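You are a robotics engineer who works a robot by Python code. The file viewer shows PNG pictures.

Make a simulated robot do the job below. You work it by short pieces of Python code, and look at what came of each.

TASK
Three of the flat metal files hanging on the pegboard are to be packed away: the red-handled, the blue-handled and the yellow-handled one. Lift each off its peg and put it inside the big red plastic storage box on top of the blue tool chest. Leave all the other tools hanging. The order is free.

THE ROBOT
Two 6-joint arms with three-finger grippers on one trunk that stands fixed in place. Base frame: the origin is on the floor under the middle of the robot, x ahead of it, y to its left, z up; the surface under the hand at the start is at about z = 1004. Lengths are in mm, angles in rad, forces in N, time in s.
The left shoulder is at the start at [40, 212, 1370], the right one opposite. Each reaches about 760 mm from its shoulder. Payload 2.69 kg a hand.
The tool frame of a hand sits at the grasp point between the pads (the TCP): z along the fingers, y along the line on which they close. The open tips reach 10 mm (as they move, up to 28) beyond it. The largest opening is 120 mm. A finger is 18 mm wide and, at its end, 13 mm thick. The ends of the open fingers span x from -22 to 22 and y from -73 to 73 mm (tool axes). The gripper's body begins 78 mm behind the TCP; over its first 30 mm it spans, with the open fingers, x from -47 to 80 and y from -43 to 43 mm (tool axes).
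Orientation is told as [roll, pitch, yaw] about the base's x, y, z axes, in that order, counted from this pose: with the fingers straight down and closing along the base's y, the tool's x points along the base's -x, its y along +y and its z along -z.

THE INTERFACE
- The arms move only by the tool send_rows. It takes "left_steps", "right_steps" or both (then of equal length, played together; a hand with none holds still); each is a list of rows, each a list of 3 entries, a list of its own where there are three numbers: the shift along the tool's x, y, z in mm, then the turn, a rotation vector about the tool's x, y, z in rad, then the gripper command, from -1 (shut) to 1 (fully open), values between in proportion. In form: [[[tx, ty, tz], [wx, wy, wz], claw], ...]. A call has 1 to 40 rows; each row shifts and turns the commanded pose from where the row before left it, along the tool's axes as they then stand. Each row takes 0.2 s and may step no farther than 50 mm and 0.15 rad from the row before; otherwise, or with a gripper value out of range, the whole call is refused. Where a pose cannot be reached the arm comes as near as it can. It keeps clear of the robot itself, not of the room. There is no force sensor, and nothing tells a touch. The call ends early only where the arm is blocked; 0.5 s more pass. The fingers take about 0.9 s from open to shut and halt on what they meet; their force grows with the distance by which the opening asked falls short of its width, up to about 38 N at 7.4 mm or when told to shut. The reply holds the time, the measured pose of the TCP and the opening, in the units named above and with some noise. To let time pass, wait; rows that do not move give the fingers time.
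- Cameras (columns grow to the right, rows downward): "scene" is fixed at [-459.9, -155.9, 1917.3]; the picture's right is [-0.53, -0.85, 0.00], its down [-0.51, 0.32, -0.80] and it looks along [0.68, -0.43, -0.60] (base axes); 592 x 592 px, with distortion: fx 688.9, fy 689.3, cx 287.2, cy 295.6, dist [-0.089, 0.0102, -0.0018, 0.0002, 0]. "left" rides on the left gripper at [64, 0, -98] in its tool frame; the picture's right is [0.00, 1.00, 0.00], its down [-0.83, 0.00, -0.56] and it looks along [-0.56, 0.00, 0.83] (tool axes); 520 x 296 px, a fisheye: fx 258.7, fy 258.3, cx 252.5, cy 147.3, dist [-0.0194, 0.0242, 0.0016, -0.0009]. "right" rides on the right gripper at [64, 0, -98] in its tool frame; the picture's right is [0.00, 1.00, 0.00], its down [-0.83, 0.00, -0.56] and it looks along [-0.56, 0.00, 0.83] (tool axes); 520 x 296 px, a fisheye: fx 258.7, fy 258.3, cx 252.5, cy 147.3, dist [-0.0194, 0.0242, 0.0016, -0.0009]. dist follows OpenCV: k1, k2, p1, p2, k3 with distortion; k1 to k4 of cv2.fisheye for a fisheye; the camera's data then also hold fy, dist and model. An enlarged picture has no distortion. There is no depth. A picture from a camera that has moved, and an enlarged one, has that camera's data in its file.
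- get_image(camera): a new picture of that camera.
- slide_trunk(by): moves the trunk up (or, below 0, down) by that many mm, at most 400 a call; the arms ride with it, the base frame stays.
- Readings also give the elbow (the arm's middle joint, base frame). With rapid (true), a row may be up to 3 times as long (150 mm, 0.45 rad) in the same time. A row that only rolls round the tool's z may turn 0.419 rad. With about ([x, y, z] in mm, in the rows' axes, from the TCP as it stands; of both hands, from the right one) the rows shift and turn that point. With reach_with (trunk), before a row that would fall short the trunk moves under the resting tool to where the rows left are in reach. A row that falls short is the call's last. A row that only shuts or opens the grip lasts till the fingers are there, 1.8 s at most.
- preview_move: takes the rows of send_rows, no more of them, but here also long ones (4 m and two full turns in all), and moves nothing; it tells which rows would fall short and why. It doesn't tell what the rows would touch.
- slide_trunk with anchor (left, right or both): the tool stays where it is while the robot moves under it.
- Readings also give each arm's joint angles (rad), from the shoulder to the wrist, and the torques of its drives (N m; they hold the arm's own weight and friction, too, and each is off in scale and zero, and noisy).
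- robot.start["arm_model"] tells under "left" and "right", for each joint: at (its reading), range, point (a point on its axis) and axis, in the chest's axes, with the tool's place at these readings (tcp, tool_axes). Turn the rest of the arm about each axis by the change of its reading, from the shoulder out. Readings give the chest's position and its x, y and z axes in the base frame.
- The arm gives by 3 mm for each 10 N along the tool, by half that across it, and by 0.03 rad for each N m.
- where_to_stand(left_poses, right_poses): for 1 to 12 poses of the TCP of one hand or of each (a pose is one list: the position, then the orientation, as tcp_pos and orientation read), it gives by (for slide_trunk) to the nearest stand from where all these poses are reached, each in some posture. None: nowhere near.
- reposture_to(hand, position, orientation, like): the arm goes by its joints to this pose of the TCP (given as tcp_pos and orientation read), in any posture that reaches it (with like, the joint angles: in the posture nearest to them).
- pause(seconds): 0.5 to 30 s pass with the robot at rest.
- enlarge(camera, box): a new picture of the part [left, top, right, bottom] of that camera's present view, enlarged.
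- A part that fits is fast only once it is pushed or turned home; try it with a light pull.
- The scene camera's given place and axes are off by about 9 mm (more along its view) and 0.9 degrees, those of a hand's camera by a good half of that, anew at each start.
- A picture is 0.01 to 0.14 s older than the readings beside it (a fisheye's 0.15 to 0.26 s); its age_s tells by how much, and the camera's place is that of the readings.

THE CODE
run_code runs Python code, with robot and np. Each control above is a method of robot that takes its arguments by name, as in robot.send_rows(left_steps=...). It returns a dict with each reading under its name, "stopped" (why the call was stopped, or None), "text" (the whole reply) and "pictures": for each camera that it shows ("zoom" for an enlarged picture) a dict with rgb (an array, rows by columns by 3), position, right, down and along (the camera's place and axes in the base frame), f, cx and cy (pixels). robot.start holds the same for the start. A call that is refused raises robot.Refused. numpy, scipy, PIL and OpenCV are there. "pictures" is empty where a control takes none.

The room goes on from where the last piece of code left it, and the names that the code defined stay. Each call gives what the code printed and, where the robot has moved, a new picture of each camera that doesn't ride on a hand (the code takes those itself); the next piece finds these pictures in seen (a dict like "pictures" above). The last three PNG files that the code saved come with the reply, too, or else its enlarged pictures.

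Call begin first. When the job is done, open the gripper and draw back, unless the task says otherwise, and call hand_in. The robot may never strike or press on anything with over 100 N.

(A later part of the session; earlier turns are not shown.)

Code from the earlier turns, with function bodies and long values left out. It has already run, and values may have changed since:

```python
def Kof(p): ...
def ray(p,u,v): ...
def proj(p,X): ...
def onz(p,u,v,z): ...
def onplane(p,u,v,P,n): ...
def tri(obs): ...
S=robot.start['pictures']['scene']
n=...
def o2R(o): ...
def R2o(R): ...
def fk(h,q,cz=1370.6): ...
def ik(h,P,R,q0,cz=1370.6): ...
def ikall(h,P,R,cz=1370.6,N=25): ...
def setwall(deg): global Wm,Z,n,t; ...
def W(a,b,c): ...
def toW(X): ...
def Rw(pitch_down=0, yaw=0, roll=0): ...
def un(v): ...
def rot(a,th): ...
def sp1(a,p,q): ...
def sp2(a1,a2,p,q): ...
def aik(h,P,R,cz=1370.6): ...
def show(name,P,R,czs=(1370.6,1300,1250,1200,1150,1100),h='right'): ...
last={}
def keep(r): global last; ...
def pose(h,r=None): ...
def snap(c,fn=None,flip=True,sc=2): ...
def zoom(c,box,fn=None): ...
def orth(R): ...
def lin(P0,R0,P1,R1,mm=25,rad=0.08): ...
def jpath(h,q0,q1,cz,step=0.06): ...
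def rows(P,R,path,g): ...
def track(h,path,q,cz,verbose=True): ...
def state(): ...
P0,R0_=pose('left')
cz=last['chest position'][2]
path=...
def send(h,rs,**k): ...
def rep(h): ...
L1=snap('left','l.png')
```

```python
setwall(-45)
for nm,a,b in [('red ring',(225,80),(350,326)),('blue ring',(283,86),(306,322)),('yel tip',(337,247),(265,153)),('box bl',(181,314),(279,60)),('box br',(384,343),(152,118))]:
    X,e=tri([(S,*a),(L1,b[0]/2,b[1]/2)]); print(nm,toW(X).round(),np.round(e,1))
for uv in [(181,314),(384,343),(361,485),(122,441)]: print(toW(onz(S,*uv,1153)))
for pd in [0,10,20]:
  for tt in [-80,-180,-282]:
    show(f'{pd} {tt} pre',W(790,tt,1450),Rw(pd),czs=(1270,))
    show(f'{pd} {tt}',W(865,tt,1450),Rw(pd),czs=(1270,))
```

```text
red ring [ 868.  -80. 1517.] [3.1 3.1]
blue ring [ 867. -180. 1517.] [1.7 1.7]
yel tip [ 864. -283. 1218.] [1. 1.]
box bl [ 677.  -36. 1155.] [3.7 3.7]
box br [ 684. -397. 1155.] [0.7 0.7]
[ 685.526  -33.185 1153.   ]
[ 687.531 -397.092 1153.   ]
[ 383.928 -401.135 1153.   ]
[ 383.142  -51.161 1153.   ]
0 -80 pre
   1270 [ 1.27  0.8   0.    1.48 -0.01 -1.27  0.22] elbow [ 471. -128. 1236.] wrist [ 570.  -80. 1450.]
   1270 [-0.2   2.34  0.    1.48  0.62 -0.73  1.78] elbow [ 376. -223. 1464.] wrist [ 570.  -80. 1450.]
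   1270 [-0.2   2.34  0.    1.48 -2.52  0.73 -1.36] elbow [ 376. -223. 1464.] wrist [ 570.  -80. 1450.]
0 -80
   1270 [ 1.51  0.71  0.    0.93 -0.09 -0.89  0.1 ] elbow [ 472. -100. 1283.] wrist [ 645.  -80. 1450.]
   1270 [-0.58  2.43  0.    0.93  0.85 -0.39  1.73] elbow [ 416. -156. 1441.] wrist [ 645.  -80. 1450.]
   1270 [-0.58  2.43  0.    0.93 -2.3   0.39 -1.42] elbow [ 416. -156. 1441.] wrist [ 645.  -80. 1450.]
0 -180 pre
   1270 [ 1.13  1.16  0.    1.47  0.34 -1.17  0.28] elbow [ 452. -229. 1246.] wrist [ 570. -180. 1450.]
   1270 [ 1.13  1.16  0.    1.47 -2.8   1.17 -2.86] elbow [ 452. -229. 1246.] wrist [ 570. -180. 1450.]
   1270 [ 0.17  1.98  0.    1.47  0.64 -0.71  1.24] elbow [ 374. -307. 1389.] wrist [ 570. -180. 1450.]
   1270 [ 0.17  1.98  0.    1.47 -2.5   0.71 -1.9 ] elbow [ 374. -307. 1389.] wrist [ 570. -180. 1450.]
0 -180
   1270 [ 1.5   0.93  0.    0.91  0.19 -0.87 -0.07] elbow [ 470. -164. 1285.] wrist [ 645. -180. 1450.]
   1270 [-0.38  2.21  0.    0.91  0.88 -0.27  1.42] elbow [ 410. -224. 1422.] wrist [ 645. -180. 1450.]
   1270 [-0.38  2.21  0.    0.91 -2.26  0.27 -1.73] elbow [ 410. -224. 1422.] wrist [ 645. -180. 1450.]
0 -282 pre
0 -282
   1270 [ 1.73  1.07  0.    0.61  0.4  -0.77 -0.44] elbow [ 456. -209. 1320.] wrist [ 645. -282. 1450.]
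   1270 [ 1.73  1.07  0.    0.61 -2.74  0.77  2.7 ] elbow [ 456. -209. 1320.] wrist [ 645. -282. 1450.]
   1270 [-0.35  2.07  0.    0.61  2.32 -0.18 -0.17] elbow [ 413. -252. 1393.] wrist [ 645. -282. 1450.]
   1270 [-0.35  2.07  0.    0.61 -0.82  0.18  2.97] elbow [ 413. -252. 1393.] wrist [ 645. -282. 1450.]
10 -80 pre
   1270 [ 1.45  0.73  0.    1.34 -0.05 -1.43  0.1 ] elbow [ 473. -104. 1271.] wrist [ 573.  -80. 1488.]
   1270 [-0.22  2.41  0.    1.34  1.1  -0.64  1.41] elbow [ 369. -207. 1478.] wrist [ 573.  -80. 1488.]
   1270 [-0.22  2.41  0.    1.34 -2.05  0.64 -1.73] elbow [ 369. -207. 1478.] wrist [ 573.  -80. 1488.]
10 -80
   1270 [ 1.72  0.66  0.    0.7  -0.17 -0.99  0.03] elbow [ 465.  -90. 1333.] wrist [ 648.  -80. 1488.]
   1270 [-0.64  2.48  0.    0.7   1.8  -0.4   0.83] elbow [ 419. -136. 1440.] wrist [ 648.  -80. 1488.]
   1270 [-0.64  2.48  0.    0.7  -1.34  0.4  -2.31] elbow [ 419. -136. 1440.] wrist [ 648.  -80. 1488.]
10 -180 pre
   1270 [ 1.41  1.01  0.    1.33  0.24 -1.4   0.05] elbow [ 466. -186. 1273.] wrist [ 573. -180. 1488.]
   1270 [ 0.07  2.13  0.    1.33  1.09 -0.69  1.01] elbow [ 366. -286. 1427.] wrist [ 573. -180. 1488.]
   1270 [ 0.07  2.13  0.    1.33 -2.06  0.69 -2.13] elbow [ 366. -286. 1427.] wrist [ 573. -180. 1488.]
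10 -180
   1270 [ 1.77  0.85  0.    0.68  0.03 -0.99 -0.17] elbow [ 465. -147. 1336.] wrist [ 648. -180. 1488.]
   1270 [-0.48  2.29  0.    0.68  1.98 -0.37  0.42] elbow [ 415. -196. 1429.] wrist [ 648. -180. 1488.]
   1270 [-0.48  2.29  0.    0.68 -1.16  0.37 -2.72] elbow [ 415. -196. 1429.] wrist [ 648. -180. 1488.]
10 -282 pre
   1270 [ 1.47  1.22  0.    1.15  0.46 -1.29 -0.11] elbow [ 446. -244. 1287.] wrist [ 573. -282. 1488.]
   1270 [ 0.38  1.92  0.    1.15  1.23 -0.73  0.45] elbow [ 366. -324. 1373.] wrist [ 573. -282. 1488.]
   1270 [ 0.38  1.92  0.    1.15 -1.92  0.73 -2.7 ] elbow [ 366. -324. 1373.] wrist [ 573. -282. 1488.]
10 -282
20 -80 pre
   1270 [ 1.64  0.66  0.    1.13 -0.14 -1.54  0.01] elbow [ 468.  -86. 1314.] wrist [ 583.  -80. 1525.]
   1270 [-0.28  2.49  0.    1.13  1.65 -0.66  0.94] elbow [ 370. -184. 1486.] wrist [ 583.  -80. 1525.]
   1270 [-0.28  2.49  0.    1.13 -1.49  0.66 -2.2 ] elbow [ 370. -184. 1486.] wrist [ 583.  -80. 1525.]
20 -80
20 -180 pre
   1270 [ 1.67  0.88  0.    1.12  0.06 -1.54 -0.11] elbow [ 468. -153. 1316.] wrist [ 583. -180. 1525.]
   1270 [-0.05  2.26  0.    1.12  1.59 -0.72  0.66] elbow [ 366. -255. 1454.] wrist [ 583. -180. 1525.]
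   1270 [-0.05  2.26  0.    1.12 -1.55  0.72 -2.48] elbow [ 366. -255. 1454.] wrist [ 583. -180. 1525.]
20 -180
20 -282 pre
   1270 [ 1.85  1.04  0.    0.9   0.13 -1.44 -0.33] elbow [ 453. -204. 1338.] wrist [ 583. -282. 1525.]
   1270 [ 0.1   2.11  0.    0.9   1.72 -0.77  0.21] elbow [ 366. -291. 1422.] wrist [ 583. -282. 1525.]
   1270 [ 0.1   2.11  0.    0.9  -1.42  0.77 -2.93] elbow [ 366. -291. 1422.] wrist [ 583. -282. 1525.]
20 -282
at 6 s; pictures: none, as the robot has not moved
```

```python
keep(robot.slide_trunk(by=-90)); rep('right')
cz=last['chest position'][2]; q0=np.array(last['right_joint angles'])
P,R=W(770,-80,1440),Rw(0)
q1=min(aik('right',P,R,cz),key=lambda x:np.abs(x-q0).sum()); print(q1)
path=jpath('right',q0,q1,cz,0.07)
track('right',path,q0,cz)
print(robot.preview_move(right_steps=rows(*pose('right'),path,1))['text'])
```

```text
right tcp(W) [ 537.2  -18.3 1246.8] z [-0.001  0.001 -1.   ] x [-0.706 -0.708  0.   ] grip 120.2 q [-0.26  2.54  0.    1.58  2.54 -1.31  0.  ] cz 1280.5 tq [8.63, 5.61, 0.1, -3.1, 0.06, -0.11, -0.01]
[-0.133  2.273  0.     1.639  0.537 -0.852  1.806]
0 [-0.26  2.53  0.    1.58  2.47 -1.29  0.07] el [ 360. -179. 1506.] wr [ 537.  -22. 1466.] tcp [ 549.  -28. 1246.]
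4 [-0.24  2.49  0.    1.59  2.19 -1.23  0.31] el [ 362. -189. 1501.] wr [ 540.  -31. 1464.] tcp [ 599.  -58. 1253.]
8 [-0.22  2.46  0.    1.6   1.92 -1.17  0.56] el [ 364. -199. 1496.] wr [ 542.  -40. 1460.] tcp [ 646.  -81. 1271.]
12 [-0.2   2.42  0.    1.6   1.64 -1.1   0.81] el [ 366. -208. 1491.] wr [ 544.  -49. 1457.] tcp [ 688.  -97. 1297.]
16 [-0.19  2.38  0.    1.61  1.37 -1.04  1.06] el [ 368. -217. 1485.] wr [ 545.  -57. 1453.] tcp [ 723. -104. 1331.]
20 [-0.17  2.35  0.    1.62  1.09 -0.98  1.31] el [ 370. -226. 1478.] wr [ 547.  -65. 1449.] tcp [ 748. -104. 1368.]
24 [-0.15  2.31  0.    1.63  0.81 -0.91  1.56] el [ 372. -235. 1472.] wr [ 548.  -73. 1445.] tcp [ 764.  -95. 1405.]
28 [-0.13  2.27  0.    1.64  0.54 -0.85  1.81] el [ 374. -243. 1465.] wr [ 550.  -80. 1440.] tcp [ 770.  -80. 1440.]
largest joint step 0.069
every row is in reach
at 7 s; pictures: scene
```

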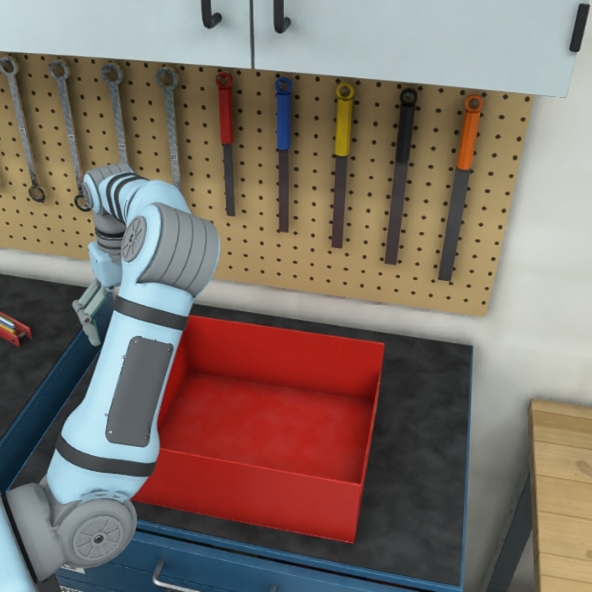

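```python
send('right',rows(*pose('right'),path,1))
robot.pause(seconds=0.5)
R1=snap('right','r.png'); L2=snap('left','l.png')
```

```text
right tcp(W) [ 769.2  -80.6 1438.6] z [ 1.    -0.004 -0.   ] x [-0.     0.002 -1.   ] grip 120.2 q [-0.13  2.26  0.    1.65  0.53 -0.86  1.81] cz 1280.7 tq [8.93, 9.36, 0.42, -2.93, -1.08, -0.43, 0.02]
at 14 s; pictures: scene, r.png, l.png
```

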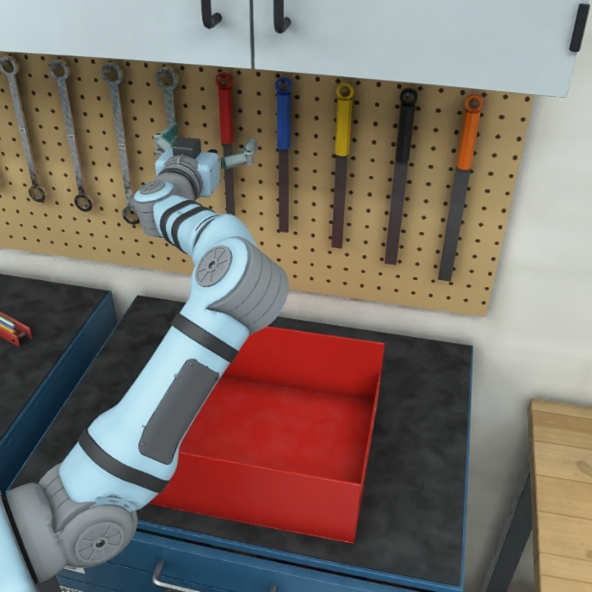

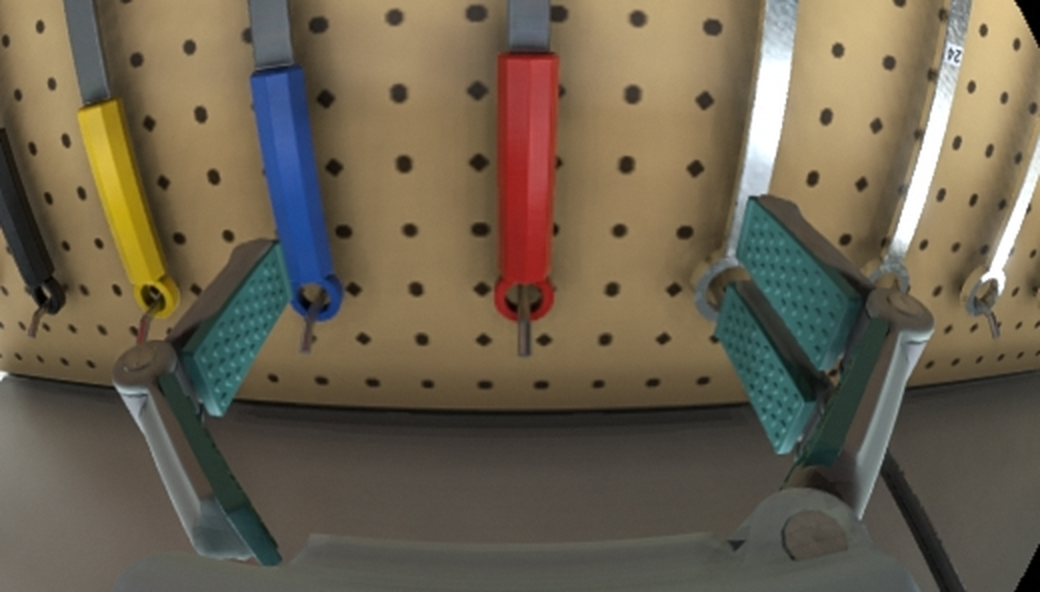

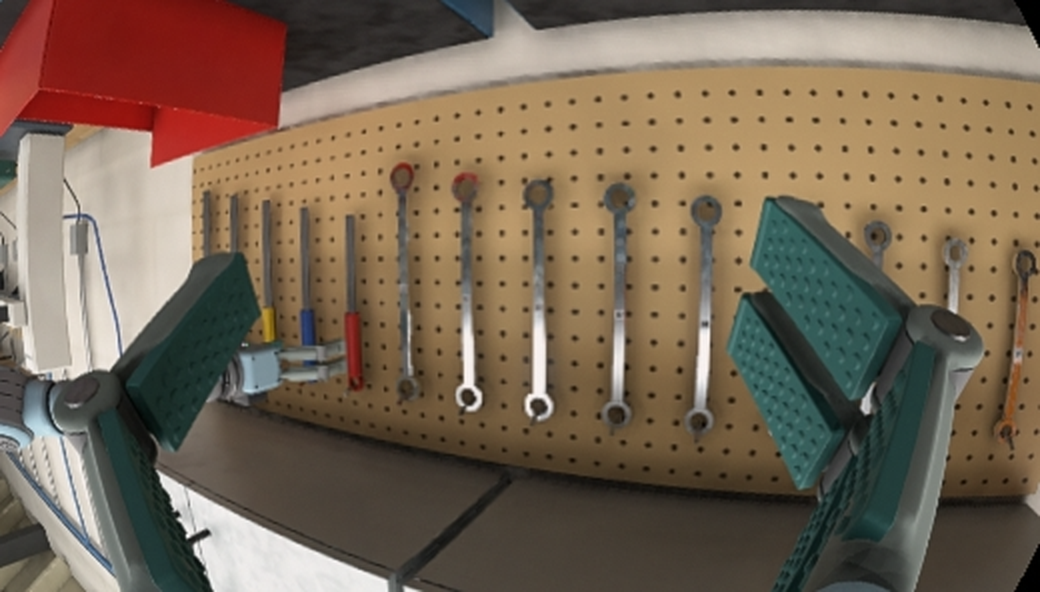

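```python
def goto(h,P,R,g,mm=20,rad=0.06,dry=False):
    P0,R0=pose(h); path=lin(P0,R0,np.array(P),R,mm,rad)
    q=track(h,path,last[h+'_joint angles'],last['chest position'][2],verbose=dry)
    if q is None or dry: return
    return send(h,rows(P0,R0,path,g))
state()
A_red=zoom('right',[222,110,302,190],'a_red.png')
A_blue=zoom('right',[118,110,198,190],'a_blue.png')
A_yel=zoom('right',[40,110,120,190])
A_full=snap('right')
goto('right',W(775,-180,1440),Rw(0),1)
state()
B_full=snap('right','r.png')
```

```text
largest joint step 0.207
right tcp(W) [ 774.5 -178.7 1441.9] z [ 1.     0.004 -0.002] x [-0.002  0.    -1.   ] grip 120.2 q [ 0.38  1.79  0.    1.6   0.56 -0.87  1.08] cz 1280.7 tq [6.05, 11.81, 0.14, 0.15, -0.91, 0.52, 0.06]
at 16 s; pictures: scene, a_red.png, a_blue.png, r.png
```

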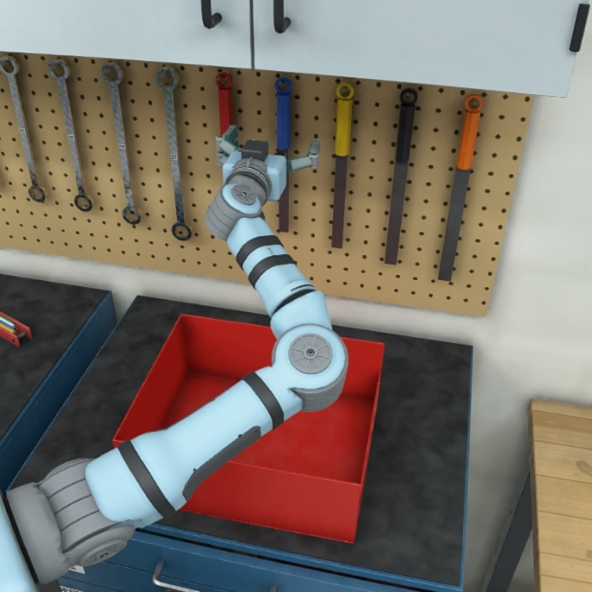

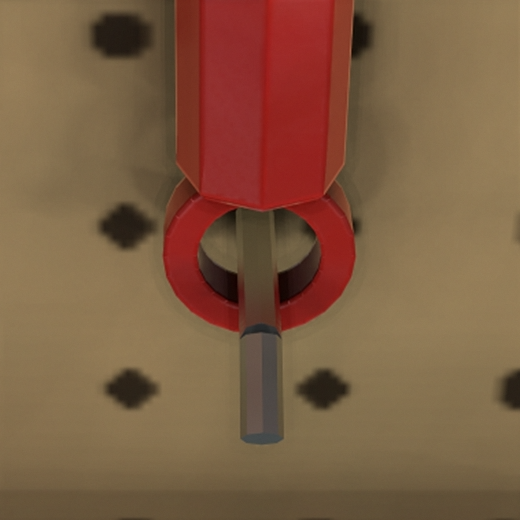

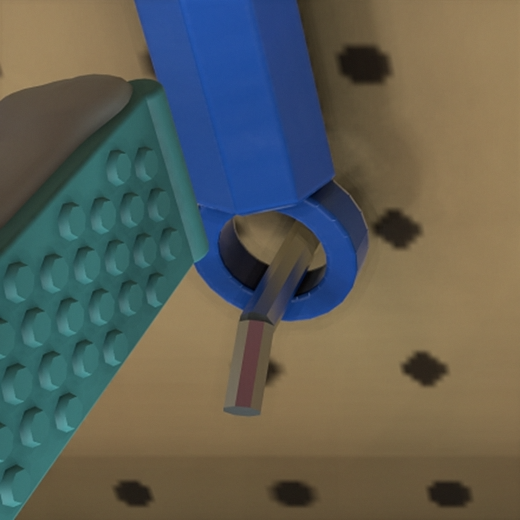

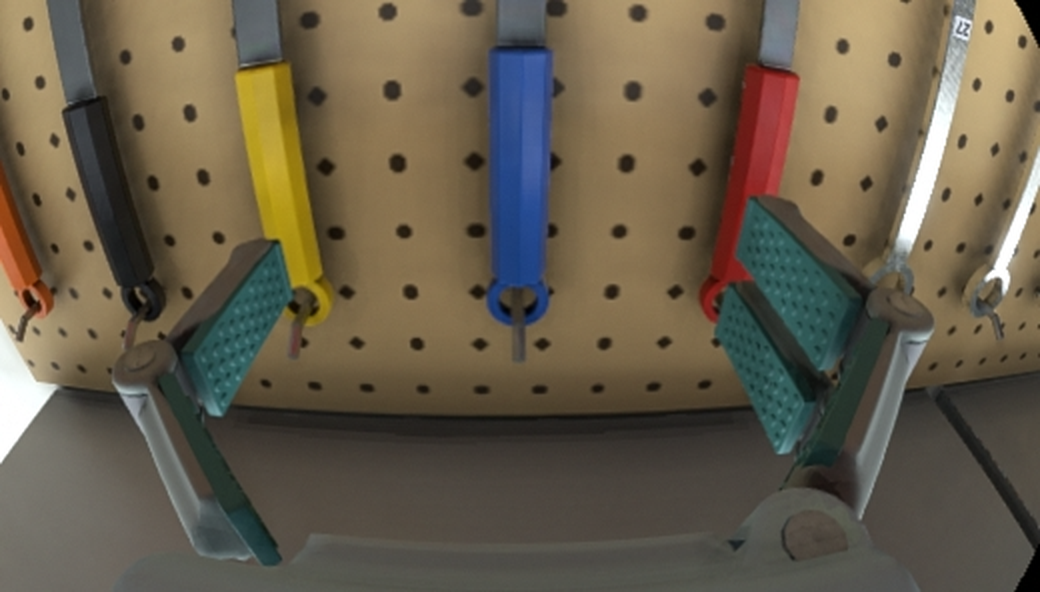

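```python
B_blue=zoom('right',[219,112,299,192],'b_blue.png')
B_yel=zoom('right',[112,112,192,192],'b_yel.png')
ZL2=zoom('left',[160,170,220,230],'zl.png')
```

```text
at 16 s; pictures: b_blue.png, b_yel.png, zl.png
```

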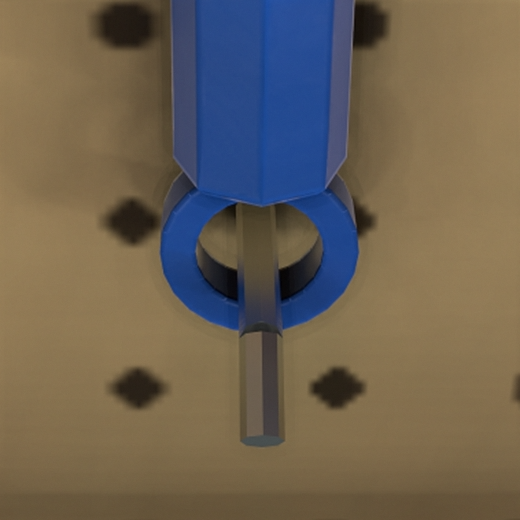

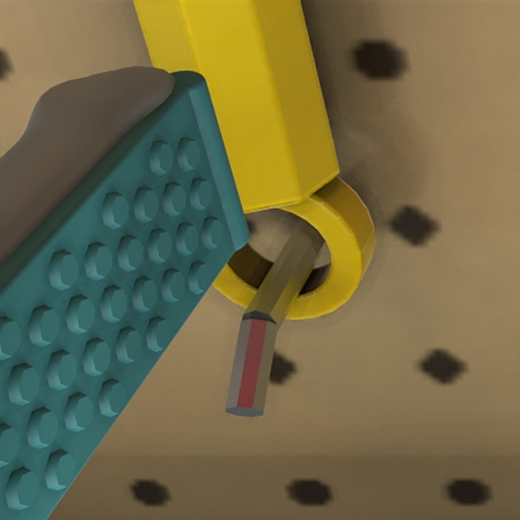

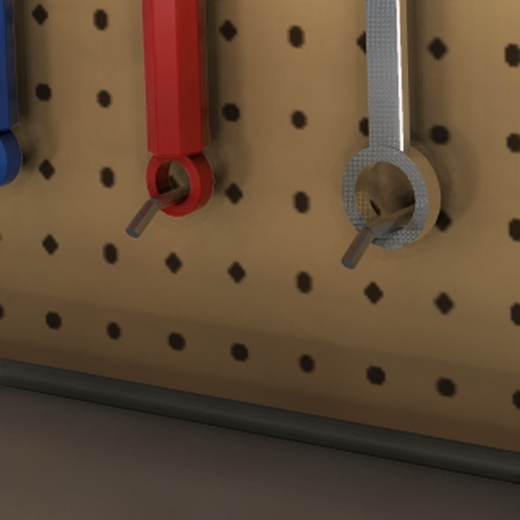

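```python
def T(nm,obs):
    X,e=tri(obs); print(nm,toW(X).round(1),np.round(e,1)); return toW(X)
T('tip',[(A_blue,242.5,411),(B_blue,262,441)])
T('bend(lower front)',[(A_blue,256,321),(B_blue,261,334)])
T('ring front centre',[(A_blue,273,255),(B_blue,259,250)])
T('handle top front edge',[(A_blue,232,212),(B_blue,262,206)])
T('handle top edge2',[(A_blue,296,204),(B_blue,324,192)])
T('hole1',[(A_blue,424,368),(B_blue,337,387)])
T('hole2',[(A_blue,364,64),(B_blue,365,25)])
T('hole3',[(A_blue,397,228),(B_blue,352,221)])
for a,b in [((399,93),(633,91)),((404,164),(627,163)),((409,230),(620,231)),((416,289),(612,292)),((200,114),(392,90)),((213,177),(398,162)),((477,90),(707,97))]:
    T('h',[(A_full,a[0]/2-.25,a[1]/2-.25),(B_full,b[0]/2-.25,b[1]/2-.25)])
T('blue handle bottom',[(A_full,276/2,69/2),(B_full,521/2,48/2)])
T('red handle bottom',[(A_full,529/2,54/2),(B_full,772/2,67/2)])
T('yel handle bottom',[(A_full,98/2,105/2),(B_full,263/2,66/2)])
T('red tip w/ left',[(A_red,261.5,438),(ZL2,132,232)])
T('red bend w/ left',[(A_red,260,334),(ZL2,151,205)])
T('red ring w/ left',[(A_red,259,253),(ZL2,171,184)])
print(toW(A_red['position']),toW(B_blue['position']))
```

```text
tip [ 845.3 -173.8 1525. ] [0.3 0.3]
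bend(lower front) [ 857.5 -173.8 1516.1] [0.2 0.2]
ring front centre [ 869.8 -173.8 1510.9] [0.5 0.5]
handle top front edge [ 859.7 -173.9 1496.3] [0. 0.]
handle top edge2 [ 864.3 -165.4 1497.3] [0.3 0.3]
hole1 [ 890.9 -159.5 1552.8] [0.3 0.3]
hole2 [ 888.5 -158.7 1484.3] [0.2 0.2]
hole3 [ 889.3 -158.8 1518.4] [0.3 0.3]
h [ 891.8 -126.3 1418. ] [0.2 0.2]
h [ 891.1 -126.2 1450.9] [0.3 0.3]
h [ 889.8 -126.3 1484.2] [0.3 0.3]
h [ 890.9 -126.1 1518.9] [0.2 0.2]
h [ 891.1 -227.5 1418.1] [0.2 0.2]
h [ 890.4 -227.  1451. ] [0.5 0.5]
h [ 891.6  -92.5 1417.7] [0.2 0.2]
blue handle bottom [ 874.  -174.3 1399.8] [0.2 0.2]
red handle bottom [ 875.   -71.1 1399.1] [0.8 0.8]
yel handle bottom [ 872.2 -275.8 1400.6] [0.6 0.6]
red tip w/ left [ 839.4  -72.5 1524.9] [4.1 4.1]
red bend w/ left [ 850.8  -72.6 1516.5] [4.7 4.7]
red ring w/ left [ 862.2  -72.4 1510.8] [4.7 4.7]
[ 670.408  -79.832 1374.4  ] [ 676.63 -181.09 1378.5 ]
at 16 s; pictures: none, as the robot has not moved
```

```python
G=-0.1
send('right',[[[0,0,0],[0,0,0],G]])
goto('right',W(830,-174,1432),Rw(0),G,mm=12)
state(); rep('right')
C_full=snap('right','r.png')
ZL3=zoom('left',[110,130,210,230],'zl.png')
```

```text
right tcp(W) [ 775.4 -181.  1439.8] z [ 1.     0.003 -0.003] x [-0.003 -0.    -1.   ] grip 54.5 q [ 0.37  1.79  0.    1.59  0.56 -0.86  1.08] cz 1280.7 tq [6.68, 11.76, -0.14, 0.56, -0.96, 0.58, -0.04]
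largest joint step 0.103
right tcp(W) [ 829.2 -173.4 1432.6] z [ 1.     0.004 -0.003] x [-0.003  0.001 -1.   ] grip 54.5 q [-0.11  2.06  0.    1.29  0.55 -0.53  1.52] cz 1280.7 tq [7.78, 12.71, 0.11, -2.2, -0.62, -0.05, 0.01]
right tcp(W) [ 829.4 -173.  1432.5] z [ 1.     0.003 -0.005] x [-0.005  0.    -1.   ] grip 54.5 q [-0.11  2.06  0.    1.29  0.55 -0.53  1.51] cz 1280.7 tq [7.89, 12.42, 0.16, -1.99, -0.64, -0.1, -0.06]
at 19 s; pictures: scene, r.png, zl.png
```

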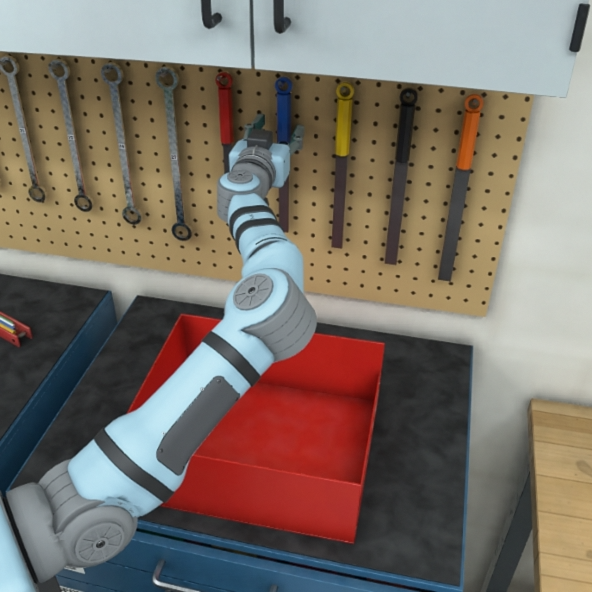

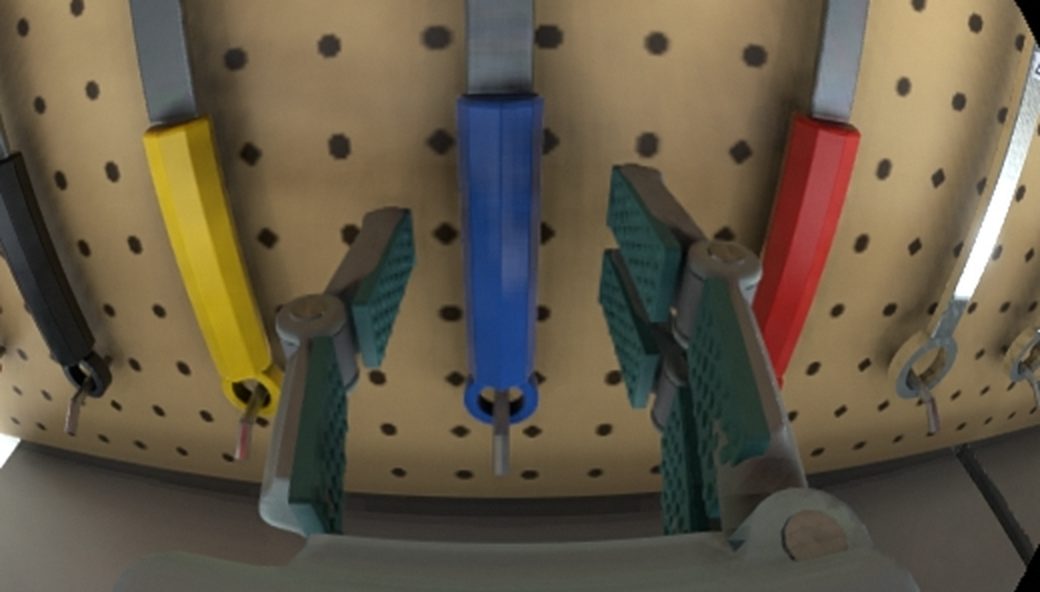

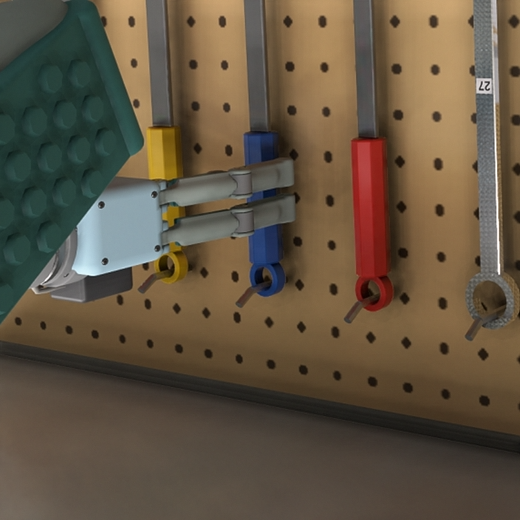

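```python
def h2(p,u,v): return (p,u/2-.25,v/2-.25)
T('hole',[h2(B_full,633,91),h2(C_full,648,145),h2(A_full,399,93)])
T('hole',[h2(B_full,392,90),h2(C_full,339,146),h2(A_full,200,114)])
T('hole BC',[h2(B_full,392,90),h2(C_full,339,146)])
T('hole BC',[h2(B_full,633,91),h2(C_full,648,145)])
T('hole AC',[h2(A_full,399,93),h2(C_full,648,145)])
T('peg tip',[(A_blue,242.5,411),(B_blue,262,441),h2(C_full,502,472)])
T('finger tip corner',[h2(C_full,614,167),(ZL3,293,159)])
P,R=pose('right')
for uv,x in [((614,167),22),((599,292),-22),((411,211),9),((414,260),-9)]:
    X=onplane(*h2(C_full,*uv),P+R[:,0]*x,R[:,0]); print(R.T@(X-P))
    X=onplane(*h2(C_full,*uv),P+R[:,1]*27.2*np.sign(uv[0]-510),R[:,1]); print('  ',R.T@(X-P))
```

```text
hole [ 891.6 -126.2 1417.7] [0.2 0.5 0.4]
hole [ 891.6 -227.6 1418. ] [0.1 0.5 0.4]
hole BC [ 894.6 -228.3 1418.5] [0.2 0.2]
hole BC [ 894.5 -125.4 1418.2] [0.3 0.3]
hole AC [ 891.3 -126.2 1417.6] [0.4 0.4]
peg tip [ 846.8 -173.9 1525.7] [0.9 0.2 1. ]
finger tip corner [ 863.6 -143.4 1419.5] [3.4 3.4]
[22.    26.023 18.415]
   [20.173 27.2   23.639]
[-22.     28.42   30.752]
   [-18.383  27.2    25.263]
[  9.    -23.715  20.627]
   [  1.092 -27.2    38.076]
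[ -9.    -25.408  26.979]
   [-14.07  -27.2    35.803]
at 19 s; pictures: none, as the robot has not moved
```

```python
goto('right',W(858,-175.5,1432),Rw(0),G,mm=6)
state(); rep('right')
D_full=snap('right','r.png')
ZL3=zoom('left',[125,140,195,210],'zl.png')
```

```text
largest joint step 0.047
right tcp(W) [ 856.2 -176.6 1433.3] z [ 1.    -0.003  0.009] x [ 0.009 -0.006 -1.   ] grip 54.5 q [-0.32  2.14  0.    1.08  0.54 -0.38  1.67] cz 1279.9 tq [9.12, 11.88, 0.08, -2.64, -0.41, -0.42, -0.06]
right tcp(W) [ 856.1 -176.7 1433.2] z [ 1.    -0.002  0.008] x [ 0.008 -0.005 -1.   ] grip 54.5 q [-0.31  2.14  0.    1.08  0.54 -0.38  1.67] cz 1279.9 tq [8.52, 11.01, 0.12, -2.65, -0.49, -0.41, -0.04]
at 21 s; pictures: scene, r.png, zl.png
```

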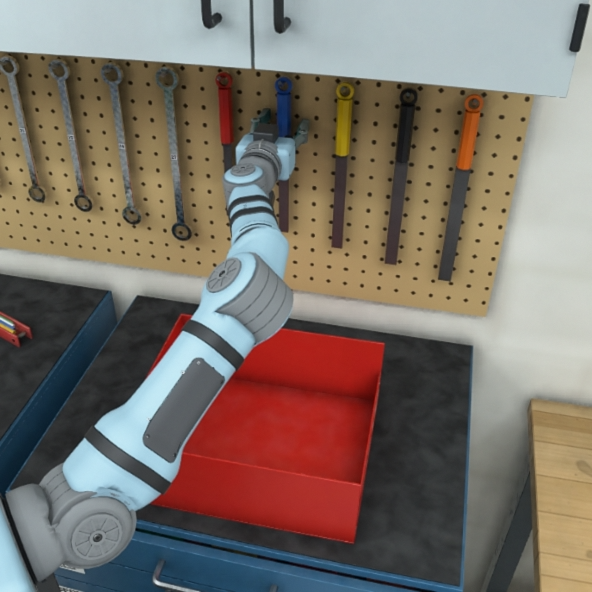

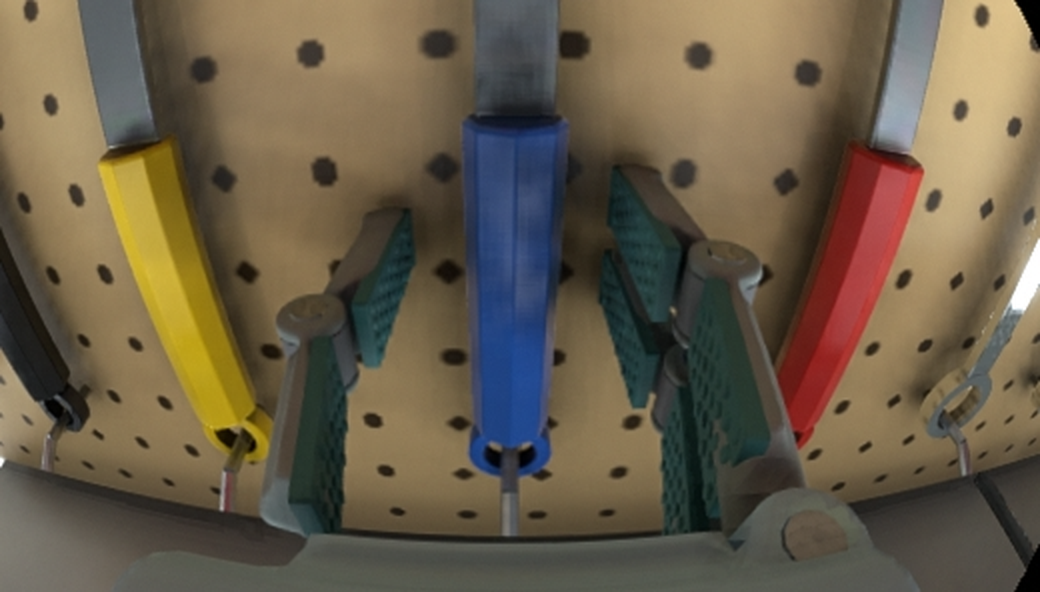

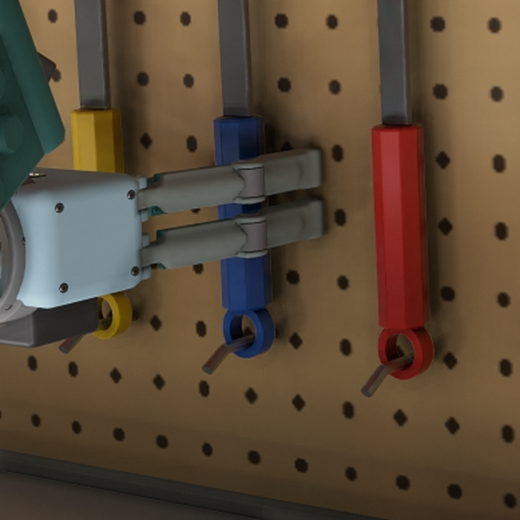

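```python
send('right',[[[0,0.8,2.5],[0,0,0],G],[[0,0,0],[0,0,0],-0.3],[[0,0,0],[0,0,0],-0.45],[[0,0,0],[0,0,0],-0.6],[[0,0,0],[0,0,0],-0.75],[[0,0,0],[0,0,0],-1]])
state(); rep('right')
E_full=snap('right','r.png')
ZL3=zoom('left',[125,140,195,210],'zl.png')
E_z=zoom('right',[215,190,295,270],'z.png')
```

```text
right tcp(W) [ 855.2 -174.2 1433.9] z [ 1.    -0.004  0.005] x [ 0.005 -0.001 -1.   ] grip 23.6 q [-0.33  2.15  0.    1.07  0.56 -0.37  1.67] cz 1280.1 tq [8.65, 11.26, 0.05, -4.35, -0.63, -0.77, 0.0]
right tcp(W) [ 855.2 -174.1 1433.9] z [ 1.    -0.003  0.006] x [ 0.006 -0.001 -1.   ] grip 23.6 q [-0.33  2.15  0.    1.07  0.56 -0.37  1.67] cz 1280.1 tq [8.28, 11.82, 0.42, -4.51, -0.63, -0.67, -0.05]
at 24 s; pictures: scene, r.png, zl.png, z.png
```

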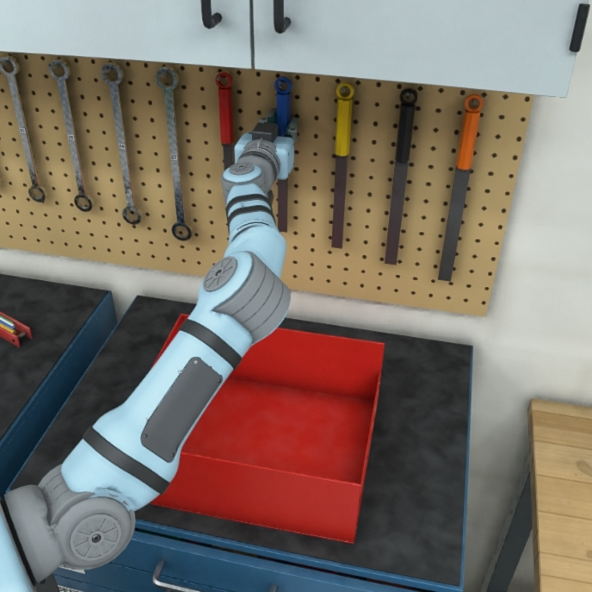

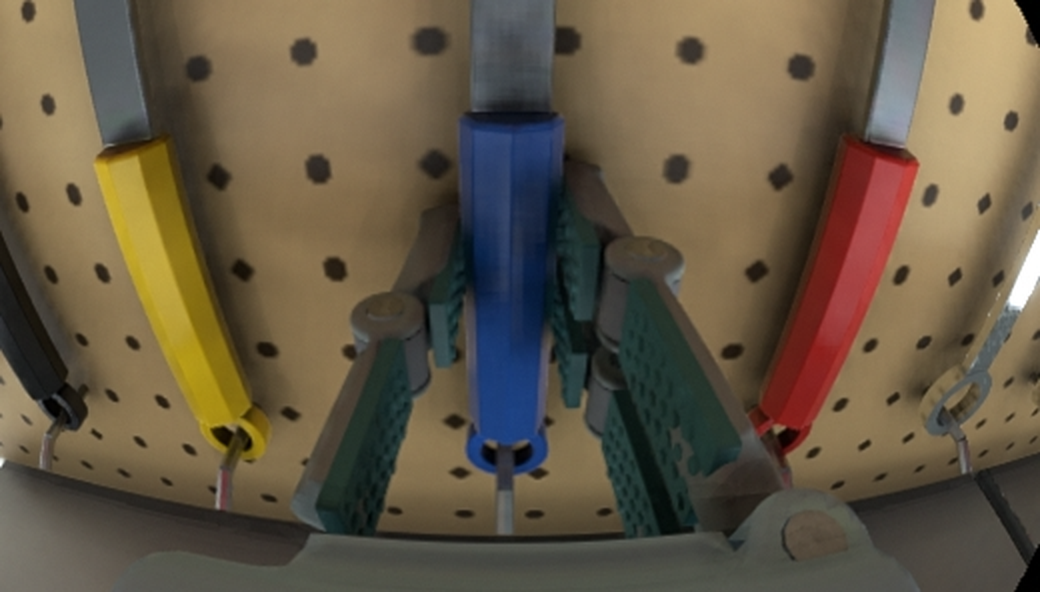

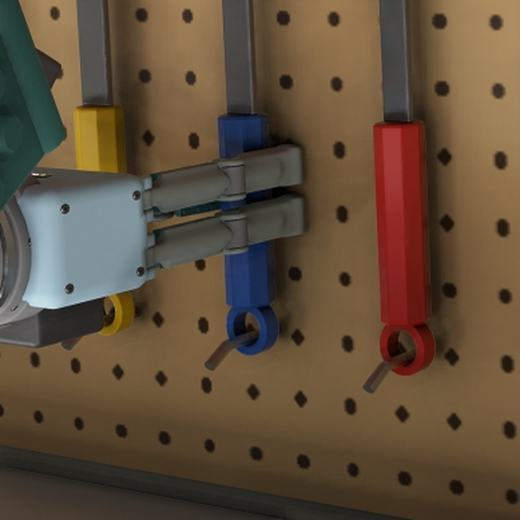

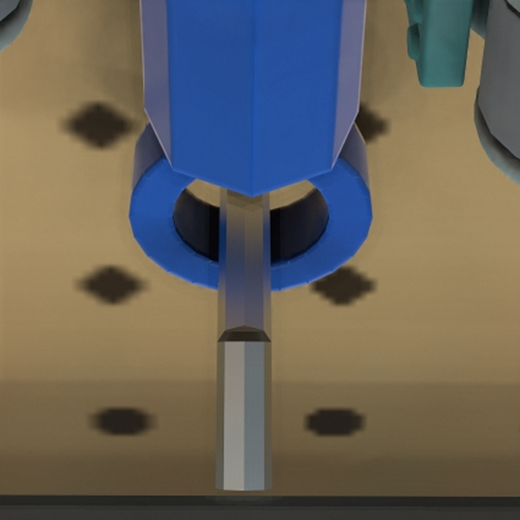

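```python
def tr(back,up,side=0,g=-1): return [[-up,side,-back],[0,0,0],g]
send('right',[tr(4,1),tr(0,3.5),tr(5,0.7),tr(5,0.8),tr(5,1.2)])
state(); rep('right')
ZL3=zoom('left',[125,150,185,210],'zl.png')
E_z=zoom('right',[215,190,295,270],'z.png')
```

```text
right tcp(W) [ 842.3 -174.8 1439.1] z [ 1.    -0.007  0.004] x [ 0.004 -0.002 -1.   ] grip 23.6 q [-0.2   2.11  0.    1.18  0.57 -0.46  1.57] cz 1279.9 tq [9.22, 12.69, 0.26, -2.84, -0.68, -0.29, -0.07]
right tcp(W) [ 842.2 -175.1 1439.1] z [ 1.    -0.006  0.006] x [ 0.006 -0.002 -1.   ] grip 23.6 q [-0.2   2.11  0.    1.18  0.57 -0.46  1.57] cz 1279.9 tq [9.23, 12.79, 0.14, -2.96, -0.74, -0.21, -0.02]
at 26 s; pictures: scene, zl.png, z.png
```

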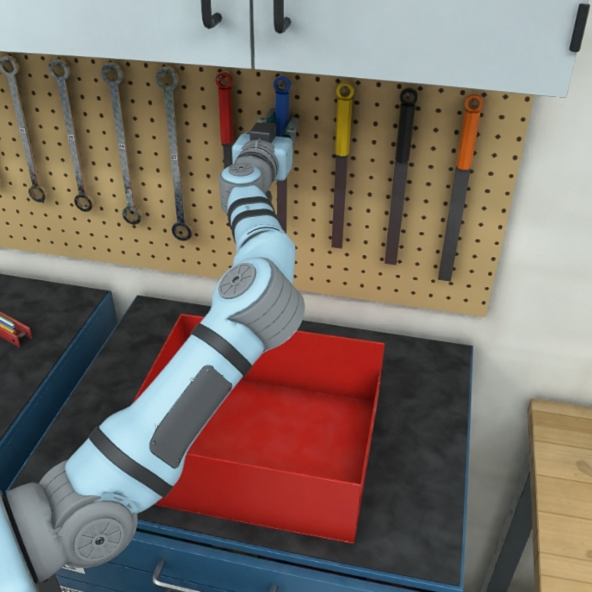

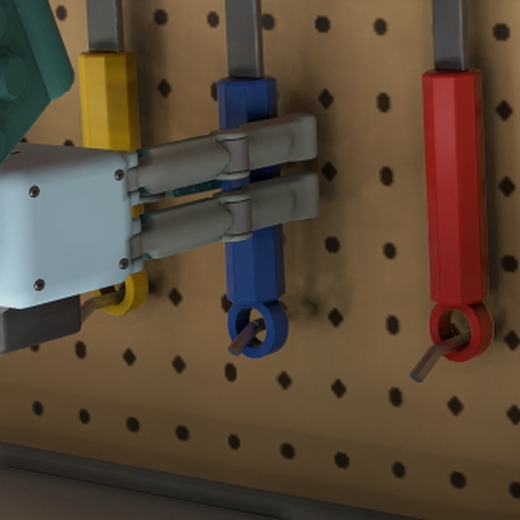

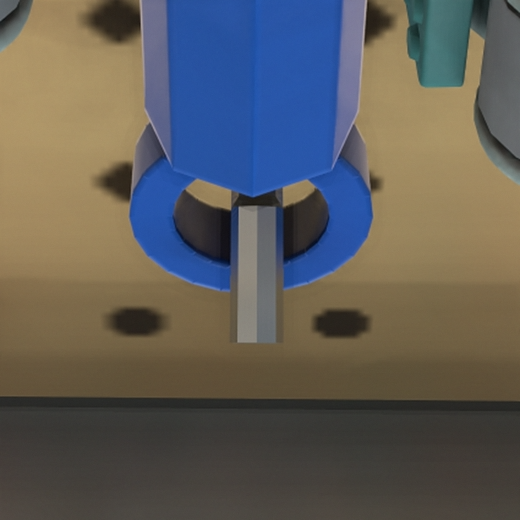

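```python
send('right',[tr(5,2.7),tr(5,2.7),tr(5,2.7),tr(5,2.5),tr(5,2),tr(10,2)])
state(); rep('right')
ZL3=zoom('left',[115,150,185,220],'zl.png')
E_z=zoom('right',[215,170,295,250],'z.png')
```

```text
right tcp(W) [ 806.  -176.3 1456.2] z [ 1.    -0.008  0.005] x [ 0.005 -0.002 -1.   ] grip 23.6 q [ 0.04  2.04  0.    1.39  0.61 -0.64  1.38] cz 1279.9 tq [7.48, 12.98, 0.14, -1.92, -1.07, 0.21, -0.04]
right tcp(W) [ 806.1 -176.4 1456.1] z [ 1.    -0.008  0.004] x [ 0.004 -0.001 -1.   ] grip 23.6 q [ 0.04  2.04  0.    1.39  0.61 -0.64  1.38] cz 1279.9 tq [8.19, 12.39, 0.24, -1.81, -0.94, 0.22, -0.03]
at 29 s; pictures: scene, zl.png, z.png
```

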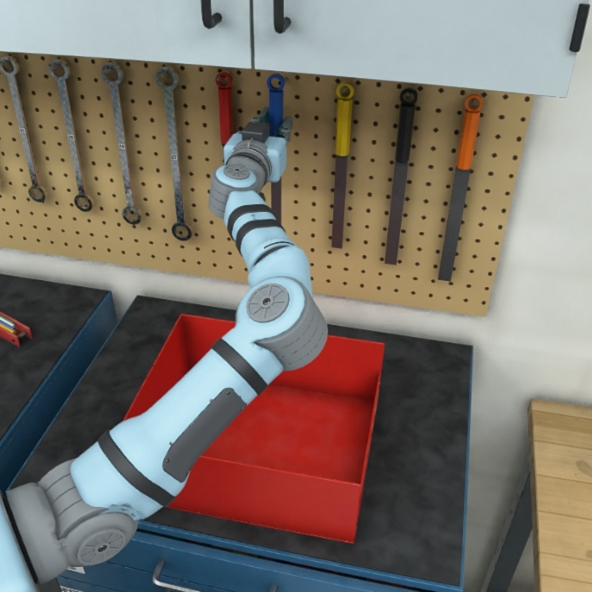

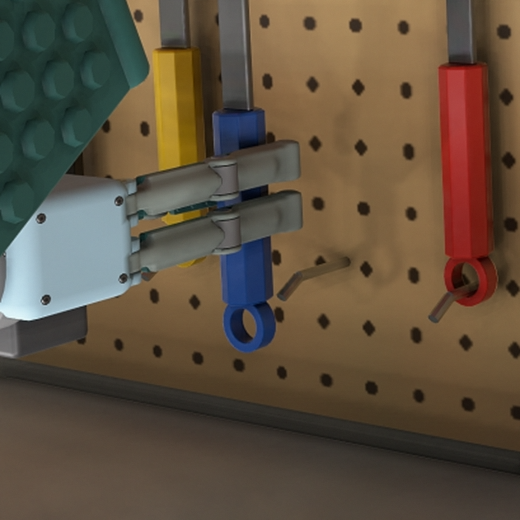

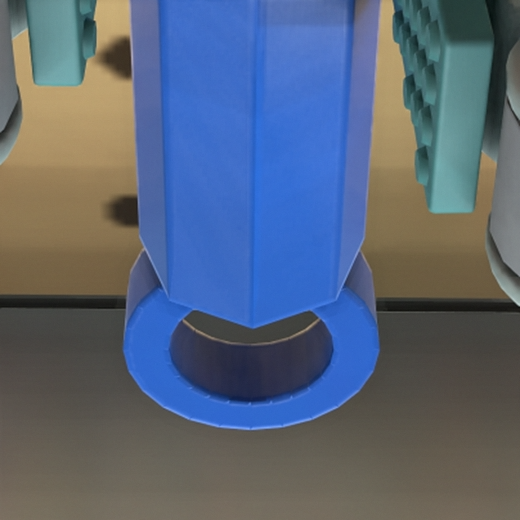

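```python
def Rdown(xdir,tilt=0):
    x=un(xdir); z=-Z; return np.stack([x,np.cross(z,x),z],1)
for tt,xd in [(-163,-t),(-271,t)]:
  for nn in [470,540,610]:
    for cz in [1370,1280,1200,1120]:
        s=''
        for zz in [1280,1230,1180,1130,1080,1035]:
            sol=[q for q in aik('right',W(nn,tt,zz),Rdown(xd),cz) if q[1]>1.5708 and q[5]<0]
            s+=(f' [{sol[0][1]:.2f} {sol[0][5]:.2f} {sol[0][6]:.2f}]' if sol else ' [      --       ]')
        print(tt,nn,cz,s)
```

```text
-163 470 1370  [      --       ] [      --       ] [      --       ] [      --       ] [      --       ] [      --       ]
-163 470 1280  [1.96 -1.99 -0.50] [      --       ] [      --       ] [      --       ] [      --       ] [      --       ]
-163 470 1200  [2.33 -1.92 -0.80] [2.14 -1.92 -0.63] [      --       ] [      --       ] [      --       ] [      --       ]
-163 470 1120  [      --       ] [2.43 -1.96 -0.90] [2.26 -1.91 -0.73] [2.03 -1.96 -0.55] [      --       ] [      --       ]
-163 540 1370  [      --       ] [      --       ] [      --       ] [      --       ] [      --       ] [      --       ]
-163 540 1280  [2.11 -1.79 -0.83] [1.88 -1.86 -0.69] [      --       ] [      --       ] [      --       ] [      --       ]
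-163 540 1200  [2.36 -1.88 -1.06] [2.22 -1.80 -0.91] [2.03 -1.80 -0.77] [1.72 -1.97 -0.64] [      --       ] [      --       ]
-163 540 1120  [      --       ] [2.44 -1.95 -1.15] [2.31 -1.84 -1.00] [2.15 -1.79 -0.85] [1.94 -1.83 -0.72] [      --       ]
-163 610 1370  [2.04 -1.53 -0.99] [1.92 -1.47 -0.92] [1.83 -1.38 -0.89] [1.82 -1.21 -0.89] [1.90 -0.96 -0.94] [2.00 -0.74 -1.05]
-163 610 1280  [2.25 -1.68 -1.16] [2.14 -1.59 -1.06] [2.01 -1.52 -0.97] [1.90 -1.45 -0.91] [1.82 -1.35 -0.89] [1.83 -1.19 -0.89]
-163 610 1200  [2.43 -1.95 -1.43] [2.32 -1.76 -1.24] [2.21 -1.64 -1.12] [2.09 -1.56 -1.02] [1.97 -1.49 -0.95] [1.87 -1.43 -0.90]
-163 610 1120  [      --       ] [      --       ] [2.39 -1.86 -1.34] [2.28 -1.71 -1.19] [2.16 -1.61 -1.08] [2.05 -1.54 -1.00]
-271 470 1370  [      --       ] [      --       ] [      --       ] [      --       ] [      --       ] [      --       ]
-271 470 1280  [      --       ] [      --       ] [      --       ] [      --       ] [      --       ] [      --       ]
-271 470 1200  [      --       ] [      --       ] [      --       ] [      --       ] [      --       ] [      --       ]
-271 470 1120  [      --       ] [      --       ] [      --       ] [      --       ] [      --       ] [      --       ]
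-271 540 1370  [      --       ] [      --       ] [      --       ] [      --       ] [      --       ] [      --       ]
-271 540 1280  [      --       ] [      --       ] [      --       ] [      --       ] [      --       ] [      --       ]
-271 540 1200  [      --       ] [      --       ] [      --       ] [      --       ] [      --       ] [      --       ]
-271 540 1120  [      --       ] [      --       ] [      --       ] [      --       ] [      --       ] [      --       ]
-271 610 1370  [      --       ] [      --       ] [      --       ] [      --       ] [      --       ] [      --       ]
-271 610 1280  [2.08 -1.86 1.72] [1.89 -1.86 1.86] [      --       ] [      --       ] [      --       ] [      --       ]
-271 610 1200  [      --       ] [2.17 -1.91 1.61] [2.01 -1.85 1.78] [1.79 -1.90 1.90] [      --       ] [      --       ]
-271 610 1120  [      --       ] [      --       ] [      --       ] [2.11 -1.87 1.69] [1.93 -1.86 1.84] [1.68 -1.98 1.91]
at 29 s; pictures: none, as the robot has not moved
```

```python
def wp(wr,pitch,roll,yaw=0):
    R=Rw(pitch,yaw,roll); return W(*wr)+220*R[:,2],R
def wpath(keys,step=0.06):
    out=[]
    for a,b in zip(keys[:-1],keys[1:]):
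        a=np.array(a,float);b=np.array(b,float)
        N=int(np.ceil(max(np.linalg.norm(b[:3]-a[:3])/15,np.radians(np.linalg.norm(b[3:]-a[3:]))/step)))
        for i in range(1,N+1):
            k=a+(b-a)*i/N; out.append(wp(k[:3],k[3],k[4]))
    return out
def clear(path,L=220):
    for i,(P,R) in enumerate(path):
        if i%4==0 or i==len(path)-1:
            print(i,'ring',toW(P+R@[-95,0,15]).round(),'tip',toW(P+R@[L,0,15]).round())
P,R=pose('right'); w0=toW(P-220*R[:,2]); print(w0)
keys=[[*w0,0,0],[580,-170,1490,20,0],[590,-160,1490,50,-50],[615,-158,1480,90,-90]]
path=wpath(keys); print(len(path))
track('right',path,last['right_joint angles'],last['chest position'][2]); clear(path,200)
print(robot.preview_move(right_steps=rows(P,R,path,-1)[:40])['text'])
```

```text
[ 586.109 -174.681 1455.318]
40
0 [ 0.04  2.06  0.    1.38  0.75 -0.64  1.27] el [ 378. -289. 1418.] wr [ 585. -174. 1461.] tcp [ 805. -174. 1448.]
4 [ 0.02  2.13  0.    1.34  1.19 -0.72  0.97] el [ 372. -280. 1436.] wr [ 581. -171. 1484.] tcp [ 792. -171. 1421.]
8 [-0.    2.16  0.    1.31  1.4  -0.8   0.68] el [ 371. -275. 1442.] wr [ 581. -168. 1490.] tcp [ 781. -168. 1396.]
12 [-0.02  2.17  0.    1.3   1.53 -0.88  0.4 ] el [ 373. -271. 1444.] wr [ 584. -166. 1490.] tcp [ 770. -166. 1372.]
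16 [-0.04  2.18  0.    1.29  1.65 -0.95  0.13] el [ 374. -267. 1446.] wr [ 586. -164. 1490.] tcp [ 756. -164. 1350.]
20 [-0.06  2.19  0.    1.27  1.76 -1.04 -0.13] el [ 375. -263. 1448.] wr [ 589. -161. 1490.] tcp [ 740. -161. 1330.]
24 [-0.09  2.2   0.    1.25  1.87 -1.14 -0.37] el [ 377. -259. 1449.] wr [ 593. -160. 1489.] tcp [ 720. -160. 1309.]
28 [-0.13  2.21  0.    1.22  1.99 -1.26 -0.59] el [ 381. -253. 1450.] wr [ 599. -159. 1487.] tcp [ 695. -159. 1289.]
32 [-0.16  2.22  0.    1.18  2.1  -1.39 -0.8 ] el [ 384. -248. 1449.] wr [ 605. -159. 1484.] tcp [ 667. -159. 1273.]
36 [-0.2   2.22  0.    1.15  2.19 -1.53 -1.  ] el [ 388. -242. 1449.] wr [ 611. -158. 1482.] tcp [ 638. -158. 1263.]
39 [-0.23  2.23  0.    1.12  2.26 -1.63 -1.14] el [ 390. -238. 1449.] wr [ 615. -158. 1480.] tcp [ 615. -158. 1260.]
largest joint step 0.141
0 ring [ 825. -174. 1542.] tip [ 808. -174. 1248.]
4 ring [ 833. -171. 1508.] tip [ 749. -171. 1225.]
8 ring [ 834. -154. 1474.] tip [ 710. -199. 1211.]
12 ring [ 830. -132. 1439.] tip [ 682. -236. 1206.]
16 ring [ 819. -113. 1403.] tip [ 661. -271. 1210.]
20 ring [ 800.  -95. 1367.] tip [ 647. -300. 1221.]
24 ring [ 774.  -82. 1329.] tip [ 634. -323. 1230.]
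28 ring [ 739.  -74. 1293.] tip [ 623. -339. 1237.]
32 ring [ 697.  -68. 1266.] tip [ 617. -351. 1243.]
36 ring [ 651.  -64. 1250.] tip [ 615. -357. 1246.]
39 ring [ 615.  -63. 1245.] tip [ 615. -358. 1245.]
every row is in reach
at 29 s; pictures: scene
```

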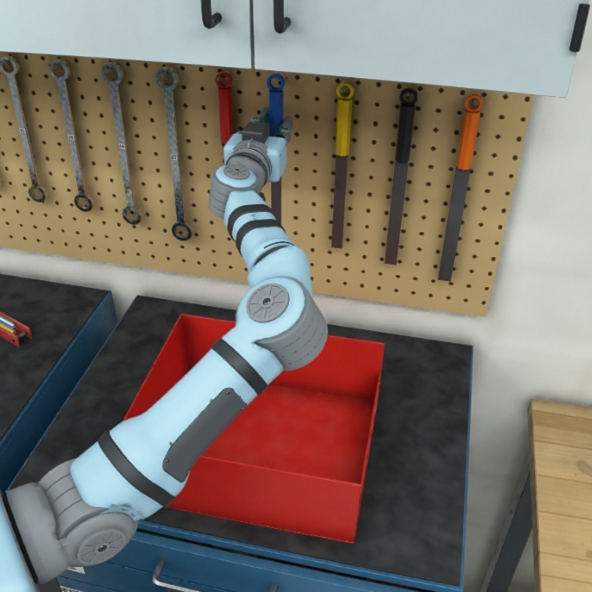

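```python
keys=[[*w0,0,0],[560,-170,1465,2,0],[555,-165,1490,20,0],[580,-160,1490,50,-50],[615,-158,1480,90,-90]]
path=wpath(keys); print(len(path))
q=track('right',path,last['right_joint angles'],last['chest position'][2],False); clear(path,200)
if q is not None:
    send('right',rows(P,R,path,-1))
    state(); F1=snap('right','r.png'); snap('left','l.png')
```

```text
42
largest joint step 0.086
0 ring [ 810. -172. 1551.] tip [ 805. -172. 1256.]
4 ring [ 806. -168. 1526.] tip [ 750. -168. 1236.]
8 ring [ 810. -160. 1491.] tip [ 701. -175. 1217.]
12 ring [ 813. -139. 1457.] tip [ 675. -214. 1207.]
16 ring [ 808. -120. 1421.] tip [ 654. -252. 1207.]
20 ring [ 797. -102. 1385.] tip [ 639. -285. 1215.]
24 ring [ 778.  -87. 1349.] tip [ 633. -313. 1227.]
28 ring [ 749.  -78. 1310.] tip [ 620. -332. 1234.]
32 ring [ 713.  -70. 1279.] tip [ 614. -346. 1240.]
36 ring [ 672.  -66. 1257.] tip [ 613. -354. 1245.]
40 ring [ 626.  -63. 1246.] tip [ 614. -358. 1245.]
41 ring [ 615.  -63. 1245.] tip [ 615. -358. 1245.]
right tcp(W) [ 616.2 -158.7 1257.3] z [-0.     0.003 -1.   ] x [ 0.006 -1.    -0.003] grip 23.2 q [-0.22  2.22  0.    1.12  2.26 -1.62 -1.14] cz 1279.9 tq [7.59, 11.36, 0.18, -2.29, -0.06, -0.1, -0.01]
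at 39 s; pictures: scene, r.png, l.png
```

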